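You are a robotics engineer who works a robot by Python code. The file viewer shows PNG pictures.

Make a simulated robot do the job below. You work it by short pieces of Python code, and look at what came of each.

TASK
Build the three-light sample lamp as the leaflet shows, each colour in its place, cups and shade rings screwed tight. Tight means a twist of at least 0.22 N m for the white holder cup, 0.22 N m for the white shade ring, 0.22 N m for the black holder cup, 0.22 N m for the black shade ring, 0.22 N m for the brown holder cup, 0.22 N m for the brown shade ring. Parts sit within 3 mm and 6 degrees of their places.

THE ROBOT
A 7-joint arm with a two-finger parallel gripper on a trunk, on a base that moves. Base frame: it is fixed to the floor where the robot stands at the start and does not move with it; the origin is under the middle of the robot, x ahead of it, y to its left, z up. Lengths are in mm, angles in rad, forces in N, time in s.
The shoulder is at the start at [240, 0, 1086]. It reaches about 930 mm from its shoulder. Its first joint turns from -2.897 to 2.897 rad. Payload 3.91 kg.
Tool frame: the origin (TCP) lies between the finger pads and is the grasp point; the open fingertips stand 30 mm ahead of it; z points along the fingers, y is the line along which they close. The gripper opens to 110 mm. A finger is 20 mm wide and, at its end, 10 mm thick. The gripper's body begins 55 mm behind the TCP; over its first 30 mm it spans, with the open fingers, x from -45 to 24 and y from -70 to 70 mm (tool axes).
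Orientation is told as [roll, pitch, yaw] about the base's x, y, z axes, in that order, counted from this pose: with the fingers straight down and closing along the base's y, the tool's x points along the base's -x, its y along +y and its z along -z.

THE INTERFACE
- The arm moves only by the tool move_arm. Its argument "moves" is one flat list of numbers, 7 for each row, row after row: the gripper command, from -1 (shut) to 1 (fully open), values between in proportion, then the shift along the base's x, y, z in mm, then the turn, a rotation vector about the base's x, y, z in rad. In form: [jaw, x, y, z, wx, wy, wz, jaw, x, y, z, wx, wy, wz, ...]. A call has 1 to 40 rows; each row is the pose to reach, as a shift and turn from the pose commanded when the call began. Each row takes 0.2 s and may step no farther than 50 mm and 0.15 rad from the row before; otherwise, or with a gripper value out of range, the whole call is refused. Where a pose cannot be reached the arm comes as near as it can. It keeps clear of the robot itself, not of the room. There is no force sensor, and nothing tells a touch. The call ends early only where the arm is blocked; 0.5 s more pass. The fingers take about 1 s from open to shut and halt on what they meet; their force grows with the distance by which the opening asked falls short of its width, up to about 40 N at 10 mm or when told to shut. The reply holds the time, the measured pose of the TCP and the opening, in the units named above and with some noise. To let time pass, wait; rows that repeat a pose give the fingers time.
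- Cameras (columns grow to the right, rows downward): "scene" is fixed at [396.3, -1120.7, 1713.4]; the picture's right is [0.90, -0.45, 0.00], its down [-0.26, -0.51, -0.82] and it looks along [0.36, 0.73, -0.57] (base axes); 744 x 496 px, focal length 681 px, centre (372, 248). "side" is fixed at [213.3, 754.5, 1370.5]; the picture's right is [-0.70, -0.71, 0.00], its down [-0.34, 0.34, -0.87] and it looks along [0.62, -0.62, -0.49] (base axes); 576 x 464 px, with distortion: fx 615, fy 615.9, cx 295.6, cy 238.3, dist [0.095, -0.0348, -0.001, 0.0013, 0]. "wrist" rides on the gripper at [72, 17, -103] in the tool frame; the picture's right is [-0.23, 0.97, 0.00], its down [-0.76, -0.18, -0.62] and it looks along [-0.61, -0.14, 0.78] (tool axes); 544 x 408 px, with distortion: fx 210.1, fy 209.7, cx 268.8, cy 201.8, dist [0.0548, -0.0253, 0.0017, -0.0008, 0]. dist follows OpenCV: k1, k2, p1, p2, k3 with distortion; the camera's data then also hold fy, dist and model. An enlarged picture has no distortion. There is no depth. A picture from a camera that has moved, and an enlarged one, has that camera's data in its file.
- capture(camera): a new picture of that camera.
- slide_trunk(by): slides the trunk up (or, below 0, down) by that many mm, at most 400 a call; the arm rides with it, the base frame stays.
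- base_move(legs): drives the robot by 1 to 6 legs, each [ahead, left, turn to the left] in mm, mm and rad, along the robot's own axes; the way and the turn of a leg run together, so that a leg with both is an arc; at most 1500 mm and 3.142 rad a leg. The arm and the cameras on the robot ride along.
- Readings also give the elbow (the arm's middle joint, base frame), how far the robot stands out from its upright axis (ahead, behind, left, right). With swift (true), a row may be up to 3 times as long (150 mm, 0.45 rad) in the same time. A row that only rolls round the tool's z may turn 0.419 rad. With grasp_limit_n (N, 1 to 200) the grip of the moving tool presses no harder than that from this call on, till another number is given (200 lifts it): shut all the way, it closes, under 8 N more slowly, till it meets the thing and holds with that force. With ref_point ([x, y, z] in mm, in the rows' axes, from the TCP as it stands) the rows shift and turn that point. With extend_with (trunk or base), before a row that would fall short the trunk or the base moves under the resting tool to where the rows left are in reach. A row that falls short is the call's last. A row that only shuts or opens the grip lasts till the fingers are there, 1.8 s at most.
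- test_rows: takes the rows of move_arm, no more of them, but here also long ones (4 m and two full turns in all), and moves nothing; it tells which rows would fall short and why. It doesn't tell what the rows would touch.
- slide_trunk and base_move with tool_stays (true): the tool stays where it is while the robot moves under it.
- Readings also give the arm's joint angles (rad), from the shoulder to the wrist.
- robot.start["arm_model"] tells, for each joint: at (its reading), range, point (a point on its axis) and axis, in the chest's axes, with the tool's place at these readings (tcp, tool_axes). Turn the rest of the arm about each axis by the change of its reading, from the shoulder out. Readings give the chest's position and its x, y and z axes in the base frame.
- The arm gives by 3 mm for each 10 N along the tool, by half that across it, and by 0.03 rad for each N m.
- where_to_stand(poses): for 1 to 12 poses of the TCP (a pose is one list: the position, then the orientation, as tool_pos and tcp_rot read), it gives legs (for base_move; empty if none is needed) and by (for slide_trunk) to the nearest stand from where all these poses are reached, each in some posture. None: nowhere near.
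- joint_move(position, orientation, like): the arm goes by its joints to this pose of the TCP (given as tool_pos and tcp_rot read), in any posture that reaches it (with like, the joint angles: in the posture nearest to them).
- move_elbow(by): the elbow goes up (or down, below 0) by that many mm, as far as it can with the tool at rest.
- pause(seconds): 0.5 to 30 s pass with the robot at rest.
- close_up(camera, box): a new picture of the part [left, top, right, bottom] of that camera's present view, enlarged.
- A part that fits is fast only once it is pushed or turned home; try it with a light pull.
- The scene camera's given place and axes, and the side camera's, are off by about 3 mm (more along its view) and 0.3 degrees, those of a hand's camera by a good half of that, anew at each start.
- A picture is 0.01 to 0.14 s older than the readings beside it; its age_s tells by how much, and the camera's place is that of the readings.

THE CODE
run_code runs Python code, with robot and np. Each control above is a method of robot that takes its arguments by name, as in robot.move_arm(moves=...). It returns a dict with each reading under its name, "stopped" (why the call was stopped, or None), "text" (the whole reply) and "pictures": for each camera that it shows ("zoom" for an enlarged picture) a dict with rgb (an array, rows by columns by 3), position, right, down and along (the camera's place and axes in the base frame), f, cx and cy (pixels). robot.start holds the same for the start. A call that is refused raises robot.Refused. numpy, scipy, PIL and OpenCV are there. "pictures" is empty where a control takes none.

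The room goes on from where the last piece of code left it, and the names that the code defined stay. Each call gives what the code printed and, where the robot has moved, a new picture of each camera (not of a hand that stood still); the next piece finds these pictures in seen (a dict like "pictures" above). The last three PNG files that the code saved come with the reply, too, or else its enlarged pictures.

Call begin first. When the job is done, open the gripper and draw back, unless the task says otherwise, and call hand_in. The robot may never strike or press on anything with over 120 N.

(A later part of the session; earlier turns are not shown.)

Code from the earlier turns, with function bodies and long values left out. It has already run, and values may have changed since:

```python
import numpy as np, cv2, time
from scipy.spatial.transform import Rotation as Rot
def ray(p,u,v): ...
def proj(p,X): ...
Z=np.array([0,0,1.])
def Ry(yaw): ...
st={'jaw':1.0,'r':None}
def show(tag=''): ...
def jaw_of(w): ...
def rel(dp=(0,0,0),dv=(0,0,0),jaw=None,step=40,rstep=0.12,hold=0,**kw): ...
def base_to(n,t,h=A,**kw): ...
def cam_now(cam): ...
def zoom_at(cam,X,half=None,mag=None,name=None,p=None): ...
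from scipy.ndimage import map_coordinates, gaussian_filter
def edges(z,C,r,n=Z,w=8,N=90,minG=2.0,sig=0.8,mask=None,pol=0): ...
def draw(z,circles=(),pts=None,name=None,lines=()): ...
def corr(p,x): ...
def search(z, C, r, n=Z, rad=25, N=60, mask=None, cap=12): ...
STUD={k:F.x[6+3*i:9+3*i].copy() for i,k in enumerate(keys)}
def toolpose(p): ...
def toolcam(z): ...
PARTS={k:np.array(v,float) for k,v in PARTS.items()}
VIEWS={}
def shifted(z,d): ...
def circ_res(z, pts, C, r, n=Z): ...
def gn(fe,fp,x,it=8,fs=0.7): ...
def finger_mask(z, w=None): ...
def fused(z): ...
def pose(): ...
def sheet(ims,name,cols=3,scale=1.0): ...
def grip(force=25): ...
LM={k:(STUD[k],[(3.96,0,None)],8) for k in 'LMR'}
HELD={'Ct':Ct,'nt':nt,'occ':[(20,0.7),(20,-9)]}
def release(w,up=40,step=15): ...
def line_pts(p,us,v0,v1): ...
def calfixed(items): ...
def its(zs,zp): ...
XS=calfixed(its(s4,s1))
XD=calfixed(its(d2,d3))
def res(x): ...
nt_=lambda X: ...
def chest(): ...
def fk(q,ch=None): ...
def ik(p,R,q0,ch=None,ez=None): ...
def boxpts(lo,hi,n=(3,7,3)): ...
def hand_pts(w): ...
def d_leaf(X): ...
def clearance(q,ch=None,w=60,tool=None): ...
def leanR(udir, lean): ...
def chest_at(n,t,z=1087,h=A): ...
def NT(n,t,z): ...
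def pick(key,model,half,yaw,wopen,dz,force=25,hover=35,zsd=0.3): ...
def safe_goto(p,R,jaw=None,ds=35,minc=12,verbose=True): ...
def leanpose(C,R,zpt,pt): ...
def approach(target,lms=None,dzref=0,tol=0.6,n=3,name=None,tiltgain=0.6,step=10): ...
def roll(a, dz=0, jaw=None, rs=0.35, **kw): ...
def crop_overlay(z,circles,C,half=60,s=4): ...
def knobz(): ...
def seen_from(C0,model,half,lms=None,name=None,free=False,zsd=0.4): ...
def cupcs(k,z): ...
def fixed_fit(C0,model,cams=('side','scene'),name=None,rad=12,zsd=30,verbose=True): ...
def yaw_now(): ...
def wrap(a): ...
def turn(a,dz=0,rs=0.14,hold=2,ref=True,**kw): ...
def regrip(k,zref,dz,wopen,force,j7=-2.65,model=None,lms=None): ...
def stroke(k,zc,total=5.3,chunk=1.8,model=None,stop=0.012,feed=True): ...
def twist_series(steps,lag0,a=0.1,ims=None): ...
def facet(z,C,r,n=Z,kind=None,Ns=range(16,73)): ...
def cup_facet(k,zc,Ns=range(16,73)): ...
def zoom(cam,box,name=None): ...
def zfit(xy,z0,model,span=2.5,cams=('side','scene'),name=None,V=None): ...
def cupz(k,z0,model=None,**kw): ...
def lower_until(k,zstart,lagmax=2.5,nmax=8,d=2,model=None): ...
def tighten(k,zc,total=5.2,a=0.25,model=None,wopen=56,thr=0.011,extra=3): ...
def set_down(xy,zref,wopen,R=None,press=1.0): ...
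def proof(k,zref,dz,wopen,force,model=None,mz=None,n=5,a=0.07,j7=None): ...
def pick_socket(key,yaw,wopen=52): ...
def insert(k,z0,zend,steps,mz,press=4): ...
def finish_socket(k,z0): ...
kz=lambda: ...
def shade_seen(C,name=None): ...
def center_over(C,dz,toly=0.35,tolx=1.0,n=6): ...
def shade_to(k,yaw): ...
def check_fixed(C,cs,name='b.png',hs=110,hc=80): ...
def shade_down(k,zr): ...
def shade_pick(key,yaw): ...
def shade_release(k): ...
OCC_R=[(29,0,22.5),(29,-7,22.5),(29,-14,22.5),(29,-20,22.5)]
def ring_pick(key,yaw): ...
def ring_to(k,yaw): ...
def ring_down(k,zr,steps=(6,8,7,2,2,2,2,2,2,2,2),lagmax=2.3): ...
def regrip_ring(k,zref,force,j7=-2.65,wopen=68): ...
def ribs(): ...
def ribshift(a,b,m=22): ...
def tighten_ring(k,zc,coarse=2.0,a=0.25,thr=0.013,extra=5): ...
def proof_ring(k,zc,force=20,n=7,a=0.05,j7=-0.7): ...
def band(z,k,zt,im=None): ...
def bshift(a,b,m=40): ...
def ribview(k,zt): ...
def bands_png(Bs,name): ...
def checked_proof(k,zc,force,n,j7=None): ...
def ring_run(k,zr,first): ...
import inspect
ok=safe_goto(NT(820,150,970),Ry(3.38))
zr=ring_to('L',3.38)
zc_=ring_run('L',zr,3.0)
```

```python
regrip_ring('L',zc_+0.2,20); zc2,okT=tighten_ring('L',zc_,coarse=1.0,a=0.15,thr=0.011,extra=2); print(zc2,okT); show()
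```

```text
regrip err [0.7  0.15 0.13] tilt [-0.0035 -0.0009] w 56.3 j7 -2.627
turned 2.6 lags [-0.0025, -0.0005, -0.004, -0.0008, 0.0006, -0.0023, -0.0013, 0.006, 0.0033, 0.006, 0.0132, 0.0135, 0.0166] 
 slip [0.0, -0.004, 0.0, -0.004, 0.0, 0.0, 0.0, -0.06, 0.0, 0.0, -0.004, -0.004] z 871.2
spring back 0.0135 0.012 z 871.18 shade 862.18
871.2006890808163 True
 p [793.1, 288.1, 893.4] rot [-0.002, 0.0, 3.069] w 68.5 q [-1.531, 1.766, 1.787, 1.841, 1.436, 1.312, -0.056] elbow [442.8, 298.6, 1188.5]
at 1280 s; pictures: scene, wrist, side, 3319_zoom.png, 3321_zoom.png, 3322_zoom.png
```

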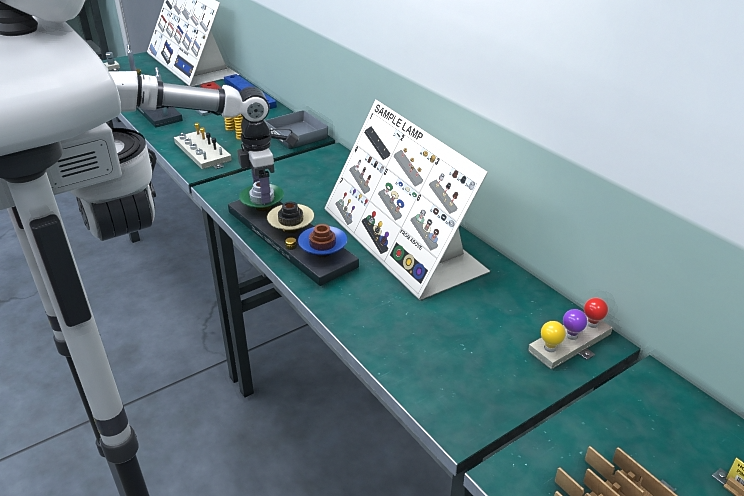

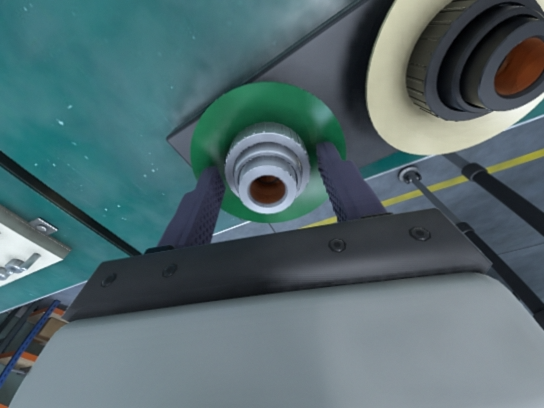

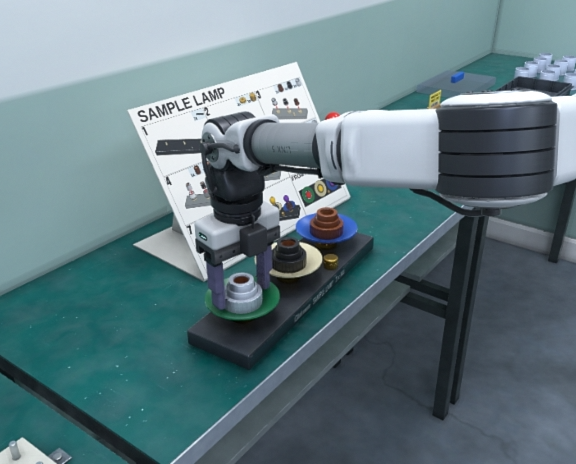

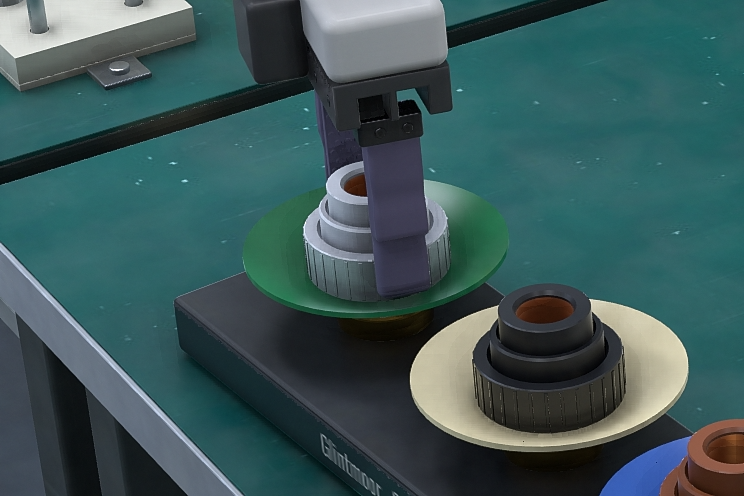

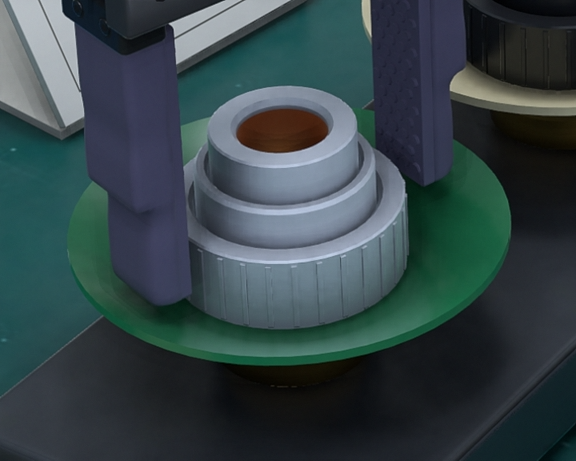

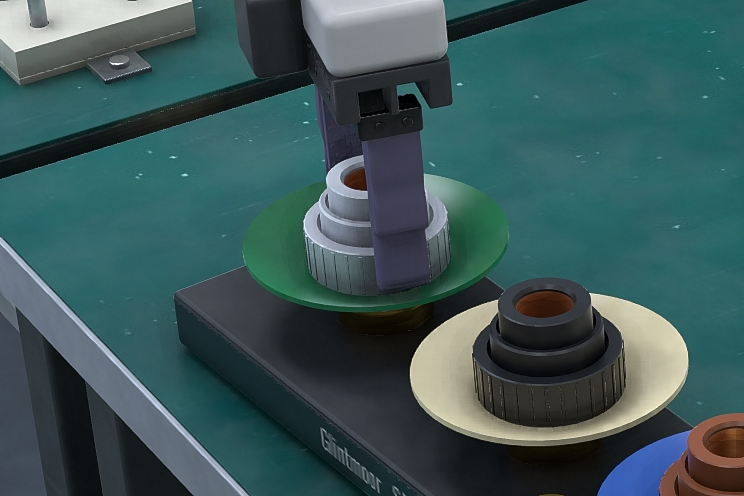

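```python
HELD.clear(); rel([0,0,85],step=15); show()
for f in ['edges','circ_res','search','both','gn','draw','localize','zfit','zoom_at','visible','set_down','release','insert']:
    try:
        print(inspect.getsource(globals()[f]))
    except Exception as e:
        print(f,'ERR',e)
print({k:len(VIEWS[k]) for k in ['bY','bP','bR']})
```

```text
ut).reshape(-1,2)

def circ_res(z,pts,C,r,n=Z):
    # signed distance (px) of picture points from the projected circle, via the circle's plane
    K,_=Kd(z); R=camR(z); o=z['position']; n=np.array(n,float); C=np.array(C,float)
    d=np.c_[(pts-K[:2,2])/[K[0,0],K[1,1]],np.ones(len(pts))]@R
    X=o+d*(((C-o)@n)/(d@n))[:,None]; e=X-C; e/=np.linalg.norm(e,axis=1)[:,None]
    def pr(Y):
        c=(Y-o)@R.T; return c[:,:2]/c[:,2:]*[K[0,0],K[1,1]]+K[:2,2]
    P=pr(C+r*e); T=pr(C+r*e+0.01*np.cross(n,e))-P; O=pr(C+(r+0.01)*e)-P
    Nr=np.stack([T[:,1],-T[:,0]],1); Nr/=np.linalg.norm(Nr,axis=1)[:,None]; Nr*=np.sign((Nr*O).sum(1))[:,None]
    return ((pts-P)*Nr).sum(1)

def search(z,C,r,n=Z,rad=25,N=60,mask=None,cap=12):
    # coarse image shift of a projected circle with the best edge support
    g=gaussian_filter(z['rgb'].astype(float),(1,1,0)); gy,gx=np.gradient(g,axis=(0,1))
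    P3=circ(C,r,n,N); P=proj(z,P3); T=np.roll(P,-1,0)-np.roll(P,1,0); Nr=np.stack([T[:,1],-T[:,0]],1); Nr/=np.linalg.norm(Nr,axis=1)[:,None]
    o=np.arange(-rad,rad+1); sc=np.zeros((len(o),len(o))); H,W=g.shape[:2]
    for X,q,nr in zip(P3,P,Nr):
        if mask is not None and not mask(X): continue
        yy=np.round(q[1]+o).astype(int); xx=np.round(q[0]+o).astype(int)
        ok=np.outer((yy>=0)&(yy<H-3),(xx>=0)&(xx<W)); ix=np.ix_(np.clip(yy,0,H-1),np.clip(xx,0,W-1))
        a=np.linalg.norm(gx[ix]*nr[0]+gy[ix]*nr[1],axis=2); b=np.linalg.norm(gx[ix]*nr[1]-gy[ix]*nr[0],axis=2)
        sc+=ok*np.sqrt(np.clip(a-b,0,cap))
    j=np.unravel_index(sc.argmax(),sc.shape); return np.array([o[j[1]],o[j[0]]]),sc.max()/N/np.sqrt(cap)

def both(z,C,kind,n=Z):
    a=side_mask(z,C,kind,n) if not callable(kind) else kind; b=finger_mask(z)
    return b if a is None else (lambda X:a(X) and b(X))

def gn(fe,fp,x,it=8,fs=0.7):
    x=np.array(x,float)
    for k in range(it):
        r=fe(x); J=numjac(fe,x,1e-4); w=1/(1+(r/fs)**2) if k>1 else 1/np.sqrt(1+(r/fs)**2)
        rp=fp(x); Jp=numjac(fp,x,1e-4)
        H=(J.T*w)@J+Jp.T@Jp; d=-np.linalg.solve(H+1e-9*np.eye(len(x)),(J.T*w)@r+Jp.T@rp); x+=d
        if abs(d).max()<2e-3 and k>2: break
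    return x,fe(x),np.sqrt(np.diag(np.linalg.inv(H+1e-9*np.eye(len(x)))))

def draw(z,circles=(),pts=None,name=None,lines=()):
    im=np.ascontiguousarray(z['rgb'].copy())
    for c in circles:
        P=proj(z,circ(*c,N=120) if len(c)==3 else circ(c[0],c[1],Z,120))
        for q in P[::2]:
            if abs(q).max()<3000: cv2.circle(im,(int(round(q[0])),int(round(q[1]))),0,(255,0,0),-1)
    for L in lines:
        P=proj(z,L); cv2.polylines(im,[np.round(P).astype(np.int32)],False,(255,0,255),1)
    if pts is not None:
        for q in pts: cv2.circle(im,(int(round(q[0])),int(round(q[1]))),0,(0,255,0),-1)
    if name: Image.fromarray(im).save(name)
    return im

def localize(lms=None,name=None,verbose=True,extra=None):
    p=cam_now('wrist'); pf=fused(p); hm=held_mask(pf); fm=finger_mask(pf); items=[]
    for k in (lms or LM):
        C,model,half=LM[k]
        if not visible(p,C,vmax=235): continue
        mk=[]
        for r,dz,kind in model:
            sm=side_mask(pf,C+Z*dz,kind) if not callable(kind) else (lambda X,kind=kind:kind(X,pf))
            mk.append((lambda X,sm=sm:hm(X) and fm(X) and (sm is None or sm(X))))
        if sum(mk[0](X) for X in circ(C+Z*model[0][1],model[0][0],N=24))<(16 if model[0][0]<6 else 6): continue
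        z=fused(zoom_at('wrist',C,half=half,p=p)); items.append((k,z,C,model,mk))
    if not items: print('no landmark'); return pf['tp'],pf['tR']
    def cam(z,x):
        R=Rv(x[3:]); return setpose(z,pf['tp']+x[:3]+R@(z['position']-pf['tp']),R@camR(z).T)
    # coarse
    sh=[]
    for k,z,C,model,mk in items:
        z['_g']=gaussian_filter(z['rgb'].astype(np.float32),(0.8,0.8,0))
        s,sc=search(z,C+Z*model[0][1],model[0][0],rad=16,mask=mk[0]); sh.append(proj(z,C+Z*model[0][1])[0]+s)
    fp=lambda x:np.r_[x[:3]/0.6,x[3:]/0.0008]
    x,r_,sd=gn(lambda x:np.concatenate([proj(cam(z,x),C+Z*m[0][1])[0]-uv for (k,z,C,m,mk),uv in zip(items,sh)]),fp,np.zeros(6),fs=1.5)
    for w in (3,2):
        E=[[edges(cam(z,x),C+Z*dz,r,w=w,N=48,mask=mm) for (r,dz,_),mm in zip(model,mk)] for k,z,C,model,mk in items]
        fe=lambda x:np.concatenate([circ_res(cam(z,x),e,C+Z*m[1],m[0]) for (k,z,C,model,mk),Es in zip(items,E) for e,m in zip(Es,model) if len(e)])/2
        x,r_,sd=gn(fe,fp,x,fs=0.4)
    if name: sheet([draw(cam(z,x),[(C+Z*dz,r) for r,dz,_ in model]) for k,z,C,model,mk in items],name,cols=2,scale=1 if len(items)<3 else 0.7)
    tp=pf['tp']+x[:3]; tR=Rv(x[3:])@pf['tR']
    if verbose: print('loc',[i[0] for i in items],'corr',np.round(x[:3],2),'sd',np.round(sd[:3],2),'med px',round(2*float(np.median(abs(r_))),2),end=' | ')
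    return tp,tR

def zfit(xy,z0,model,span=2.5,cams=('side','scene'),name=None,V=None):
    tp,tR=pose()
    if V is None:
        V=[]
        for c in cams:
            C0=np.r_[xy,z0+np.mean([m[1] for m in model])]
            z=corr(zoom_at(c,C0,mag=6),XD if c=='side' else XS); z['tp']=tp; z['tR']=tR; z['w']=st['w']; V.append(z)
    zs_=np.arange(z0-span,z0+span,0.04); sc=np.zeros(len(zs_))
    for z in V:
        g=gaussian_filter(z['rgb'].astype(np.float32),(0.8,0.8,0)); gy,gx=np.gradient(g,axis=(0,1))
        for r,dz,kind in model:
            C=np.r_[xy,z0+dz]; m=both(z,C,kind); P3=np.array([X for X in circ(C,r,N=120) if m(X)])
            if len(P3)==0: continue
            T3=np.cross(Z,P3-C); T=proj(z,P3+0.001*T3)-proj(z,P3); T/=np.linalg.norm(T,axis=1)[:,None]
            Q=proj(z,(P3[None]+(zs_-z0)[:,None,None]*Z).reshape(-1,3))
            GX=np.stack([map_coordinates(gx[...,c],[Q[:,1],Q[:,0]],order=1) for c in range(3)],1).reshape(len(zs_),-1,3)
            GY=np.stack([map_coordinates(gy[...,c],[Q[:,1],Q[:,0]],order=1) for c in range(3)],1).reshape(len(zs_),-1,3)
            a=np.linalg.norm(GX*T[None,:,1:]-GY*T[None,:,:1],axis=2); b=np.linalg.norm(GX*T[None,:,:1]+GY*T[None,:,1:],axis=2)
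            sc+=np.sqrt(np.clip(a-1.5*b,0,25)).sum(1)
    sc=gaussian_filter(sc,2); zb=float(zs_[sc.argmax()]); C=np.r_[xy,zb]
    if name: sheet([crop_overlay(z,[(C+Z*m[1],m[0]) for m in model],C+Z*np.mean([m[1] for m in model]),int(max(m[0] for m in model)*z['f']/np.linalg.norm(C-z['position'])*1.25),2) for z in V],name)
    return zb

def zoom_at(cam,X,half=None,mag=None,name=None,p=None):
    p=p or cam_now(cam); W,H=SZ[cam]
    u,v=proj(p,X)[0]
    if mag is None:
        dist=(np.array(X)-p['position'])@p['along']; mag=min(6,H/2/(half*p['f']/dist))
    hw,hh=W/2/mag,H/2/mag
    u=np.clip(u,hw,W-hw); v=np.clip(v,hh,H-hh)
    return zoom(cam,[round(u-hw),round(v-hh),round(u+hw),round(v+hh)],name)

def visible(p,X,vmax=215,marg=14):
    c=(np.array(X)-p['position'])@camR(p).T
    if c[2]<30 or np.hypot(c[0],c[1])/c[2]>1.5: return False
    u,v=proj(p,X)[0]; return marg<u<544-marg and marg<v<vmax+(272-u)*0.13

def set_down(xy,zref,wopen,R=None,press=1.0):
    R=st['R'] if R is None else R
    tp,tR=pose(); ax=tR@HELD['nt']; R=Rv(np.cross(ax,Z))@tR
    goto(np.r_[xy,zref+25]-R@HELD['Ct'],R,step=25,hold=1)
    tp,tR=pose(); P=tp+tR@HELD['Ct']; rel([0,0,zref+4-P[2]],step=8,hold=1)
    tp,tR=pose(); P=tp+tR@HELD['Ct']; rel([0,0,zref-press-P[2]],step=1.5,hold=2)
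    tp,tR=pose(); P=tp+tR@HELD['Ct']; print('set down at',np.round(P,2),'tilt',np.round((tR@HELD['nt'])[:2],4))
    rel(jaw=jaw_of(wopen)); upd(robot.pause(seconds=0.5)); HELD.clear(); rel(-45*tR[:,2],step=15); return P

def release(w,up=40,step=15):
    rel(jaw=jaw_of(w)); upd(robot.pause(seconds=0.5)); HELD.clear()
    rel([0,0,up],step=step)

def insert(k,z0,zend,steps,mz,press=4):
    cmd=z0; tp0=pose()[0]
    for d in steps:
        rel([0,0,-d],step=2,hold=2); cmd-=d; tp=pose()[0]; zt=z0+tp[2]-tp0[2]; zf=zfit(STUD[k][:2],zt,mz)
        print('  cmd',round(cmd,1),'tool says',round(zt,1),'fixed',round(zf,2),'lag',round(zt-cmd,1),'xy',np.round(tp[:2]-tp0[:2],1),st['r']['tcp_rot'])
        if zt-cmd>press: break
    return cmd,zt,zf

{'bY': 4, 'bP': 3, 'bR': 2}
at 1281 s; pictures: scene, wrist, side
```

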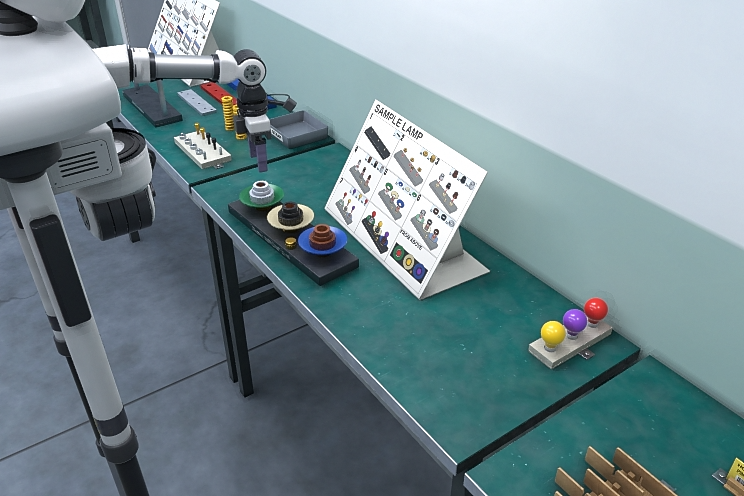

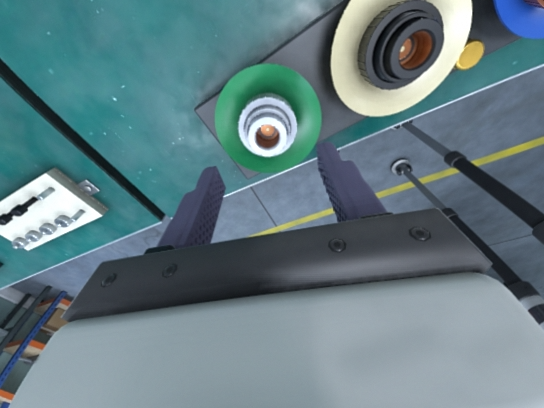

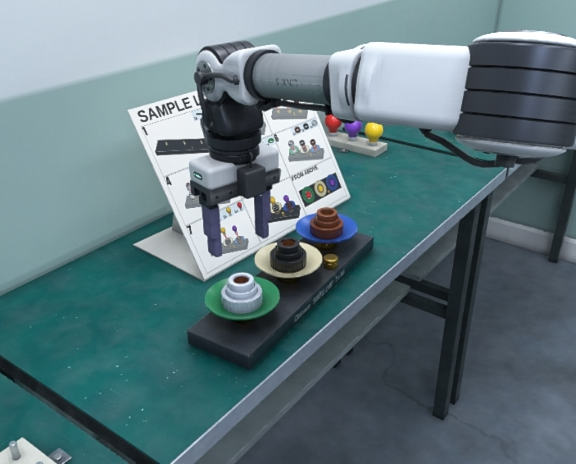

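```python
print(LM, OCC_R)
ok=safe_goto(NT(800,20,985),Ry(1.8)); assert ok
ok=safe_goto(NT(790,-130,985),Ry(0.16)); assert ok
zoom('side',[178,195,268,267],'a.png')
zoom('side',[250,150,350,230],'b.png')
zoom('side',[305,100,395,165],'c.png')
```

```text
{'sL': (array([792.6845, 287.7687, 891.2   ]), [(12.33, 0, None), (17.9, -0.5, 'far')], 26), 'sM': (array([822.041 , 166.4826, 891.2   ]), [(12.33, 0, None), (17.9, -0.5, 'far')], 26), 'sR': (array([851.4973,  44.9963, 891.2   ]), [(12.33, 0, None), (17.9, -0.5, 'far')], 26)} [(29, 0, 22.5), (29, -7, 22.5), (29, -14, 22.5), (29, -20, 22.5)]
ok (('fing', 173), ('body', 323)) least [168, 272] elbow [ 500.9  223.  1214.9] q [-1.473  1.826  1.515  2.161  1.319  1.477  0.805]
ok (('fing', 203), ('j6', 337)) least [173, 323] elbow [ 612.2  183.3 1187.7] q [-1.136  1.737  1.44   2.281  1.363  1.564  1.976]
at 1295 s; pictures: scene, wrist, side, a.png, b.png, c.png
```

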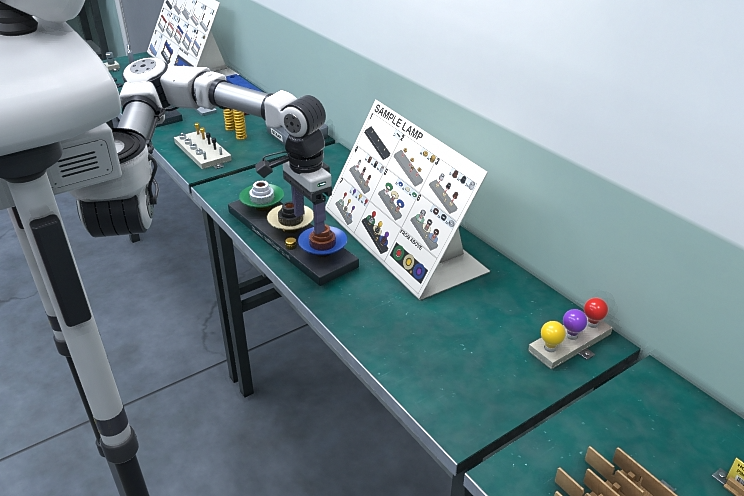

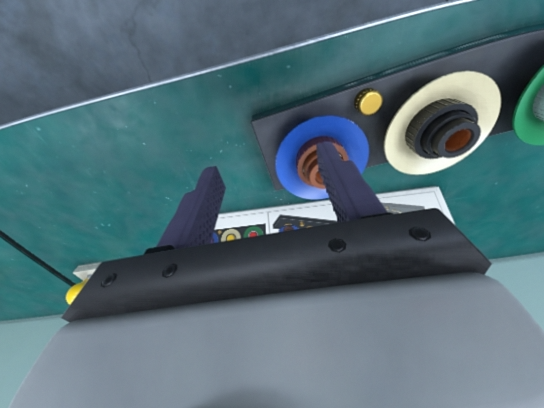

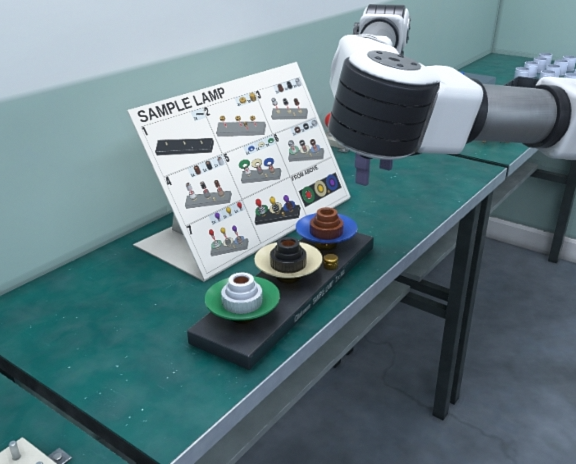

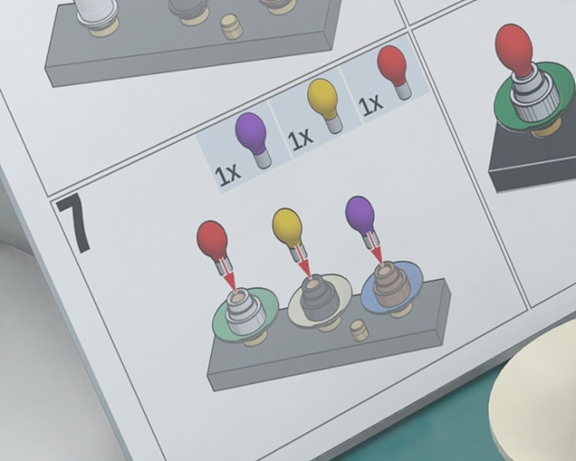

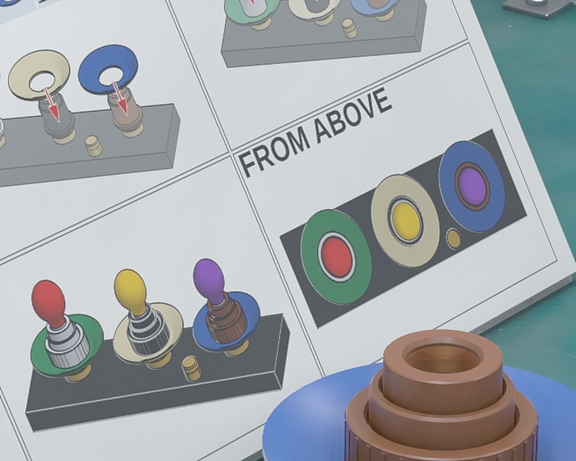

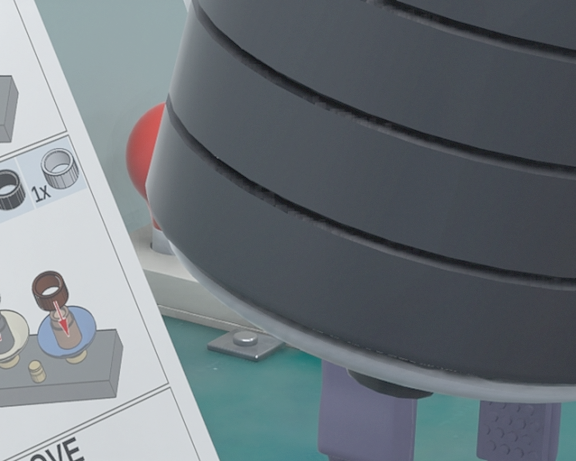

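```python
def sil(z,C,r):
    o=z['position']; d=np.array(C,float)-o; L=np.linalg.norm(d); k=1-(r/L)**2
    return o+d*k,r*np.sqrt(k),-d/L
def sph_mask(z,C,up=Z,low=-12,others=()):
    fm=finger_mask(z); o=z['position']
    def m(X):
        if (X-C)@up<low or not fm(X): return False
        d=(X-o)/np.linalg.norm(X-o)
        for Co in others:
            t=(Co-o)@d
            if t<np.linalg.norm(X-o) and np.linalg.norm(o+t*d-Co)<24: return False
        return True
    return m
def fitsph(views,C0,r0=22,rsd=2,sig=0.5,zsd=30,rad=30,name=None,up=Z,others=(),verbose=True,low=-12):
    C=np.array(C0,float); V=list(views); offs=[]
    for z in V:
        z['_g']=gaussian_filter(z['rgb'].astype(np.float32),(0.8,0.8,0))
        c,rr,n=sil(z,C,r0); sh,sc=search(z,c,rr,n,rad=rad,mask=sph_mask(z,C,up,low,others),N=60)
        uv=proj(z,C)[0]+sh; o,r=ray(z,*uv); offs.append(C-(o+r*((C-o)@r)))
    nv=len(V); x=np.r_[C,r0,np.ravel(offs)]
    for w in (9,5,3,2):
        o=x[4:].reshape(nv,3); E=[]
        for i,z in enumerate(V):
            zz=shifted(z,o[i]); c,rr,n=sil(zz,x[:3],x[3]); E.append(edges(zz,c,rr,n,w=w,N=80,mask=sph_mask(zz,x[:3],up,low,others)))
        def fe(x):
            o=x[4:].reshape(nv,3); out=[]
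            for i,z in enumerate(V):
                if len(E[i]): zz=shifted(z,o[i]); out.append(circ_res(zz,E[i],*sil(zz,x[:3],x[3])))
            return np.concatenate(out)/1.5
        x,r_,sd=gn(fe,lambda x:np.r_[x[4:]/sig,(x[3]-r0)/rsd,(x[:3]-C)/[30,30,zsd]],x,fs=0.5)
    o=x[4:].reshape(nv,3)
    if verbose: print('sphere',np.round(x[:3],2),'r',round(x[3],2),'sd',np.round(sd[:4],2),'offs',np.round(np.linalg.norm(o,axis=1),1),'med px',round(1.5*float(np.median(abs(r_))),2),len(r_))
    if name: sheet([draw(shifted(z,o[i]),[sil(shifted(z,o[i]),x[:3],x[3])]) for i,z in enumerate(V)],name,cols=3 if nv>4 else 2,scale=1.0 if nv<3 else 0.7)
    return x[:3].copy(),x[3]
base_to(200,-480)
FV={}
for k in ['bY','bP','bR']:
    FV[k]=[corr(zoom_at('scene',PARTS[k],mag=6),XS)]
    zz=corr(zoom_at('side',PARTS[k],mag=6),XD); FV[k].append(zz)
for k,nm in zip(['bY','bP','bR'],'abc'):
    Ck,rk=fitsph(VIEWS[k]+FV[k][:1],PARTS[k],name=nm+'.png',others=[PARTS[j] for j in ['bY','bP','bR'] if j!=k]); print(k,nt_(Ck))
```

```text
base [274.1, -446.9, 0.15]
sphere [1120.98 -419.18  855.48] r 22.38 sd [0.31 0.24 0.42 0.04] offs [0.4 0.6 0.4 0.3 0.3] med px 0.28 346
bY [1049.2 -575.7  855.5]
sphere [1180.32 -410.06  855.42] r 22.3 sd [0.42 0.32 0.5  0.05] offs [0.5 0.4 0.  0.4] med px 0.23 196
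bP [1109.3 -575.2  855.4]
sphere [1239.19 -400.91  855.62] r 22.24 sd [0.49 0.34 0.51 0.06] offs [0.5 0.3 0.1] med px 0.22 155
bR [1168.8 -574.6  855.6]
at 1298 s; pictures: scene, wrist, side, a.png, b.png, c.png
```

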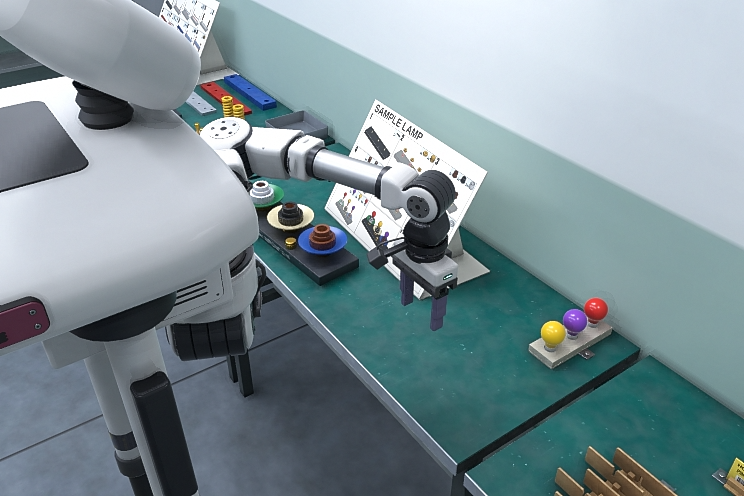

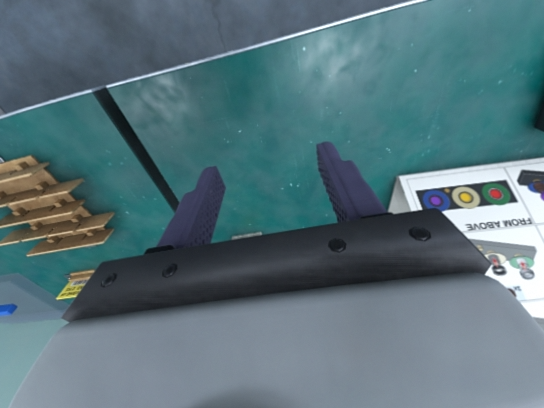

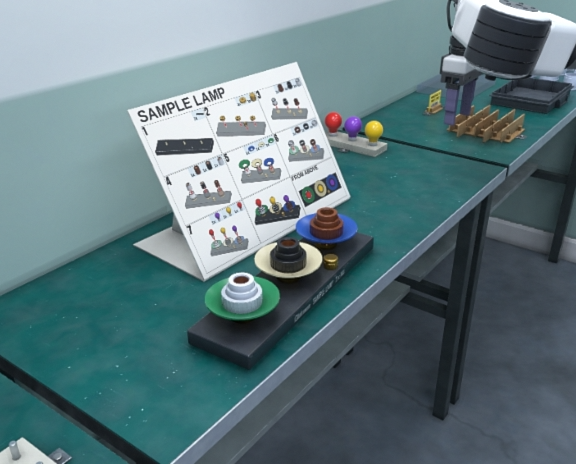

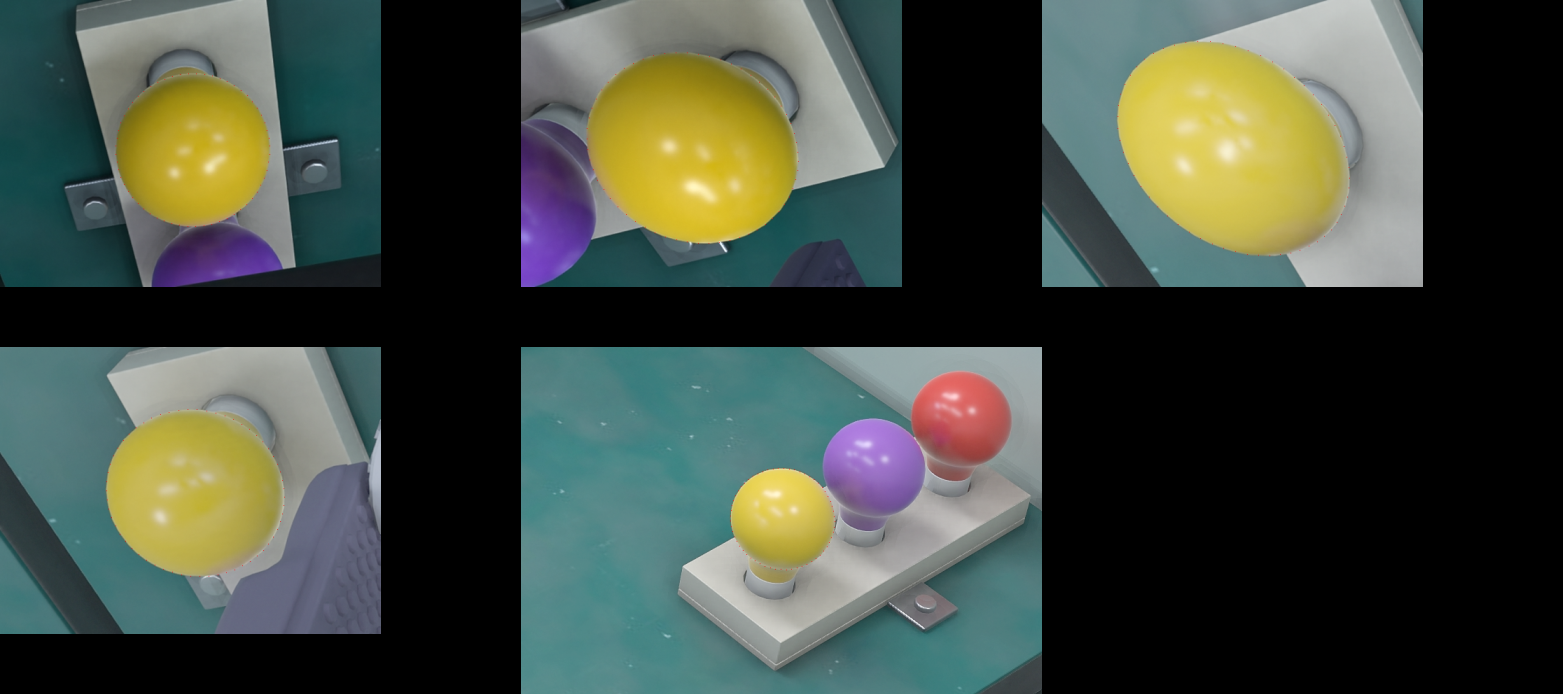

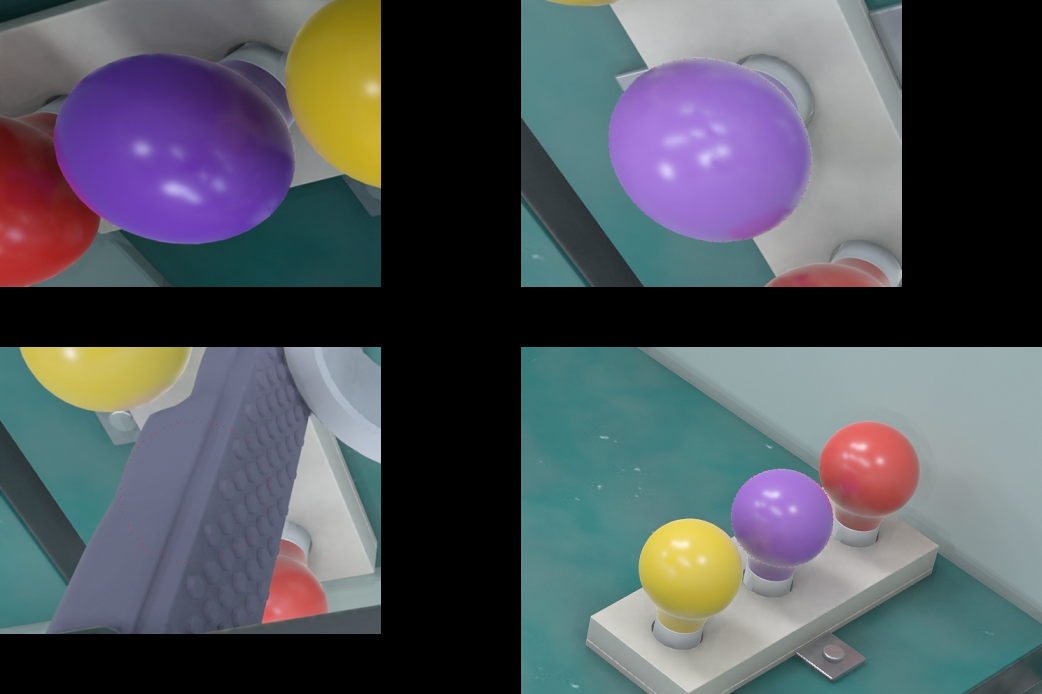

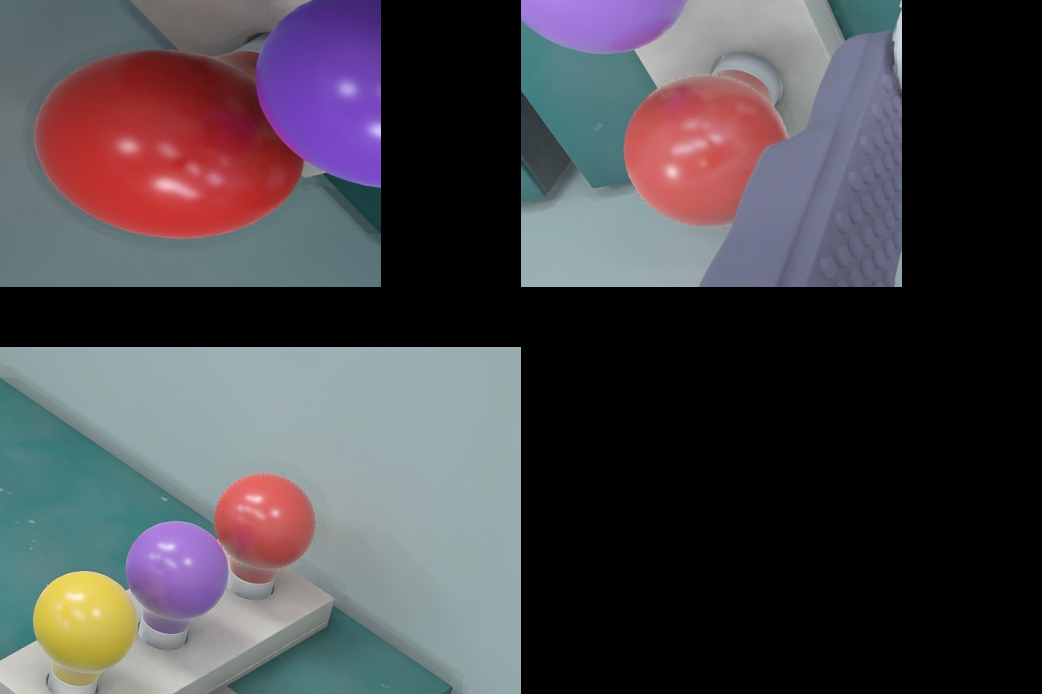

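```python
PARTS['bY']=np.array([1120.98,-419.18,855.5]); PARTS['bP']=np.array([1180.3,-410.1,855.5]); PARTS['bR']=np.array([1239.2,-400.9,855.5]); RB=22.35
INRACK=['bY','bP','bR']
def see_bulb(k,name=None,zsd=0.3):
    z=fused(zoom_at('wrist',PARTS[k],half=40))
    C,r=fitsph([z],PARTS[k],r0=RB,rsd=0.05,sig=0.01,zsd=zsd,name=name,others=[PARTS[j] for j in INRACK if j!=k],verbose=False)
    print('seen',np.round(C,2),'r',round(r,2),'in tool',np.round(z['tR'].T@(C-z['tp']),2)); return C,z
base_to(300,-500); print(nt_(st['p']),st['r']['elbow'])
R=Ry(0.16)
rel(jaw=jaw_of(66))
ok=safe_goto(PARTS['bY']+[0,0,85],R); assert ok
C,z=see_bulb('bY'); dv=Rot.from_matrix(R@z['tR'].T).as_rotvec()
rel(C+[0,0,45]-z['tp'],dv*0.6,step=12,hold=1)
C,z=see_bulb('bY'); rel(C+[0,0,13]-z['tp'],step=8,hold=1)
C,z=see_bulb('bY',name='a.png'); show(); print(clearance(st['q'],w=st['w']))
```

```text
base [368.8, -452.0, 0.149]
[ 895.1 -503.3  984. ] [737.0, -83.7, 1183.8]
ok (('elbow', 133), ('j6', 86)) least [133, 86] elbow [ 831.8 -290.8 1160. ] q [-0.707  1.677  1.602  1.735  1.471  1.527  2.107]
seen [1120.35 -419.63  855.17] r 22.27 in tool [ 0.9   0.12 85.18]
seen [1120.45 -419.48  855.57] r 22.36 in tool [-0.11 -0.11 45.39]
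seen [1121.02 -419.98  855.59] r 22.36 in tool [-0.04 -0.43 12.88]
 p [1120.0, -419.3, 867.8] rot [-0.002, -0.005, 0.162] w 66.4 q [-0.707, 1.587, 1.71, 1.738, 1.581, 1.426, 2.096] elbow [867.0, -164.8, 1125.3]
(('elbow', 108), ('j6', 88))
at 1309 s; pictures: scene, wrist, side, a.png
```

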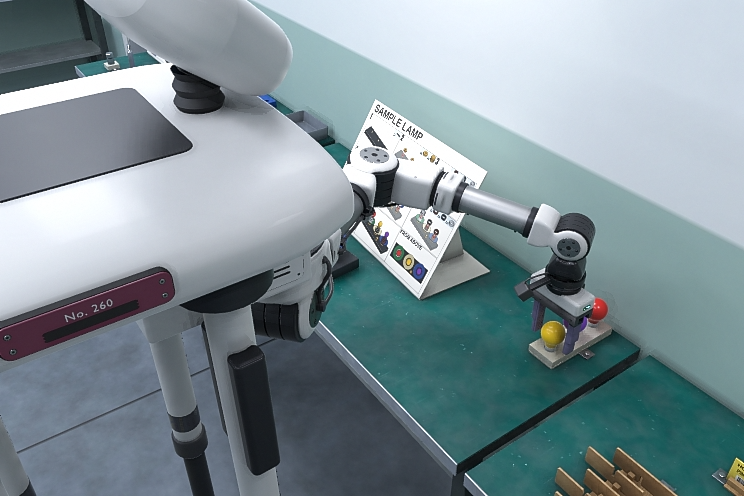

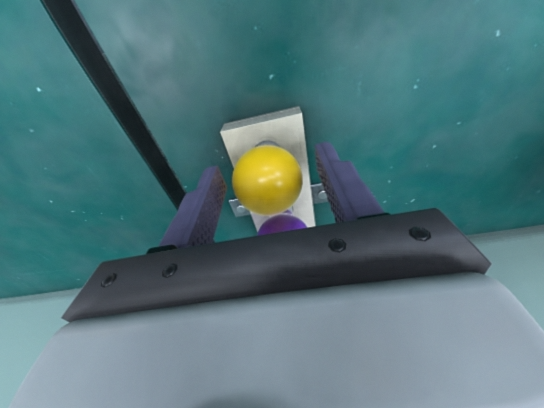

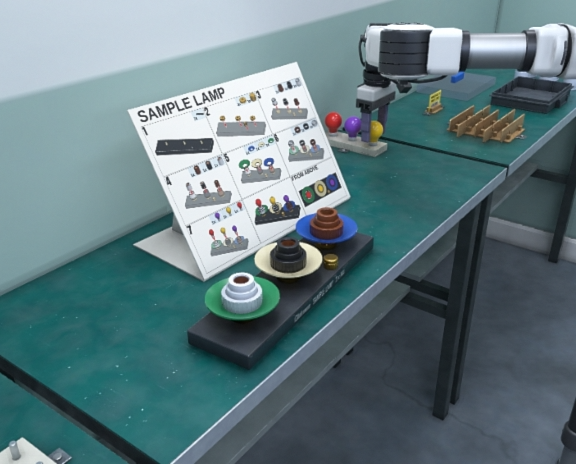

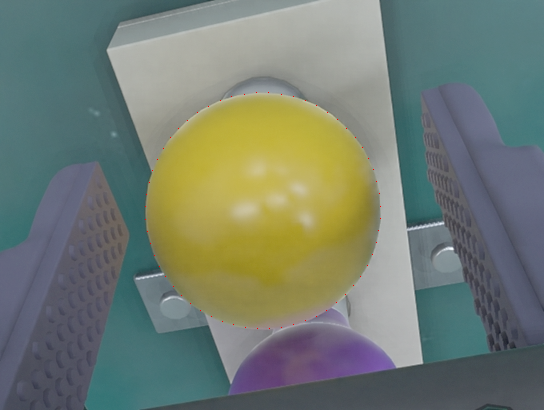

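```python
Ct=z['tR'].T@(C-z['tp']); nt=z['tR'].T@Z; print(Ct,nt)
def sph_inhand(Ct,nt,name=None):
    p=cam_now('wrist'); pt,Rt=toolpose(p); z=toolcam(zoom_at('wrist',pt+Rt@Ct,half=40,p=p)); z['tp']=np.zeros(3); z['tR']=np.eye(3); z['w']=st['w']
    C,r=fitsph([z],Ct,r0=RB,rsd=0.02,sig=0.01,zsd=1.0,name=name,up=nt,verbose=False); print('in hand',np.round(C,2),round(r,2)); return C,z
grip(12); sph_inhand(Ct,nt)
rel([0,0,6],step=2,hold=1); sph_inhand(Ct,nt); show()
rel([0,0,20],step=4,hold=1); sph_inhand(Ct,nt); show()
rel([0,0,55],step=12,hold=1); Ct2,zz=sph_inhand(Ct,nt,name='a.png'); show()
tp,tR=pose(); Cw=tp+tR@Ct2
zoom_at('scene',Cw-[0,0,20],mag=6,name='b.png'); zoom_at('side',Cw-[0,0,20],mag=6,name='c.png')
```

```text
[-0.0412 -0.4307 12.8766] [-0.0049 -0.002  -1.    ]
grip width 42.9
in hand [-0.01 -0.15 12.79] 22.35
in hand [-0.04 -0.14 12.79] 22.35
 p [1121.3, -420.0, 874.3] rot [0.0, -0.005, 0.162] w 42.9 q [-0.707, 1.595, 1.703, 1.742, 1.573, 1.431, 2.096] elbow [865.2, -166.8, 1129.5]
in hand [-0.33 -0.23 12.88] 22.35
 p [1120.4, -418.4, 894.6] rot [-0.003, -0.005, 0.161] w 42.9 q [-0.71, 1.621, 1.674, 1.747, 1.543, 1.456, 2.098] elbow [864.9, -165.5, 1137.0]
in hand [ 0.03 -0.16 12.51] 22.35
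 p [1120.2, -419.9, 949.9] rot [-0.003, -0.005, 0.161] w 42.9 q [-0.717, 1.693, 1.593, 1.747, 1.459, 1.524, 2.105] elbow [862.7, -165.0, 1165.8]
at 1315 s; pictures: scene, wrist, side, a.png, b.png, c.png
```

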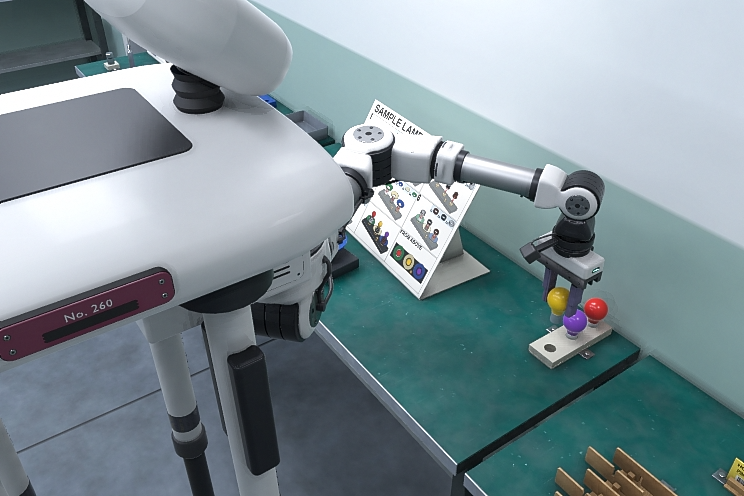

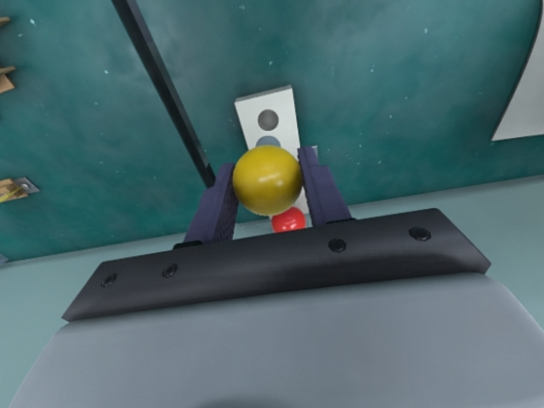

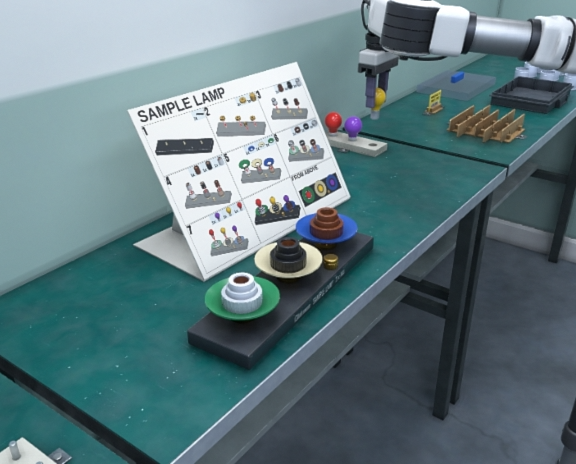

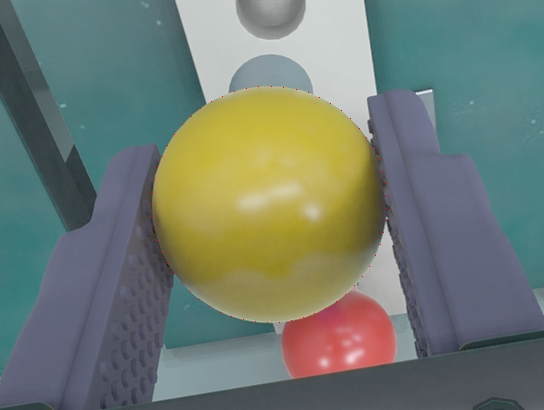

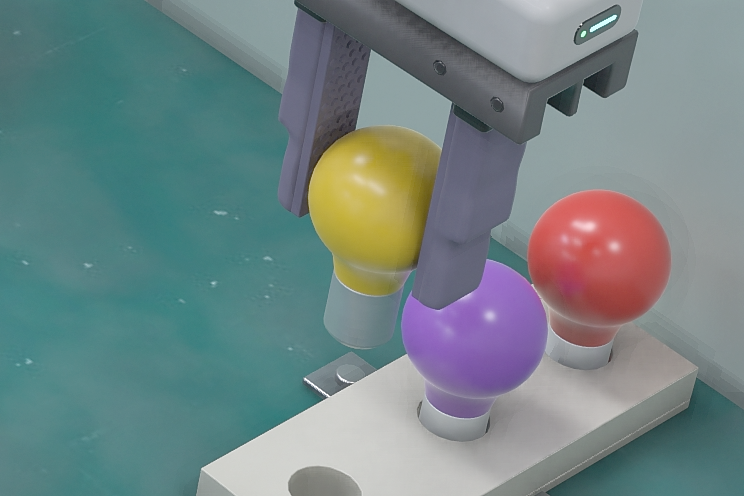

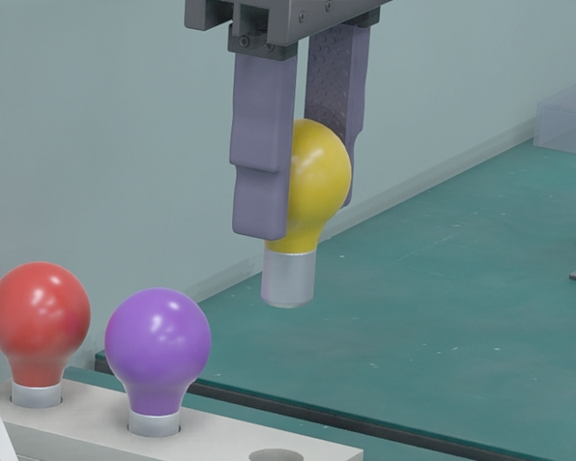

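```python
INRACK.remove('bY')
HELD.update(Ct=Ct2,nt=nt,occ=[(12,-30),(12,-40),(12,-52),(17,-17),(22,-8),(23,0),(22,8),(17,17)])
ok=safe_goto(NT(880,-520,1000),Ry(0.16)); assert ok
base_to(200,-500); base_to(190,-120); print(nt_(st['p']))
ok=safe_goto(np.r_[STUD['M'][:2],985],Ry(0.16)); assert ok
show()
Ct3,zz=sph_inhand(Ct2,nt,name='a.png'); tp,tR=pose(); Cw=tp+tR@Ct3
zoom_at('scene',Cw-[0,0,35],mag=6,name='b.png'); zoom_at('side',Cw-[0,0,35],mag=6,name='c.png')
```

```text
ok (('body', 208), ('j6', 253)) least [155, 118] elbow [ 721.4 -192.7 1193.6] q [-1.117  1.745  1.396  2.316  1.321  1.576  1.913]
base [263.8, -466.3, 0.153]
base [207.8, -93.0, 0.152]
[ 777.7 -139.1  999. ]
ok (('fing', 172), ('j6', 294)) least [172, 294] elbow [ 525.6  227.3 1163.9] q [-1.403  1.669  1.452  2.03   1.429  1.634  2.494]
 p [820.7, 164.5, 985.6] rot [-0.001, 0.001, 0.161] w 42.9 q [-1.403, 1.669, 1.452, 2.03, 1.429, 1.634, 2.494] elbow [487.5, 300.4, 1163.9]
in hand [-0.21 -0.16 12.98] 22.35
at 1330 s; pictures: scene, wrist, side, a.png, b.png, c.png
```

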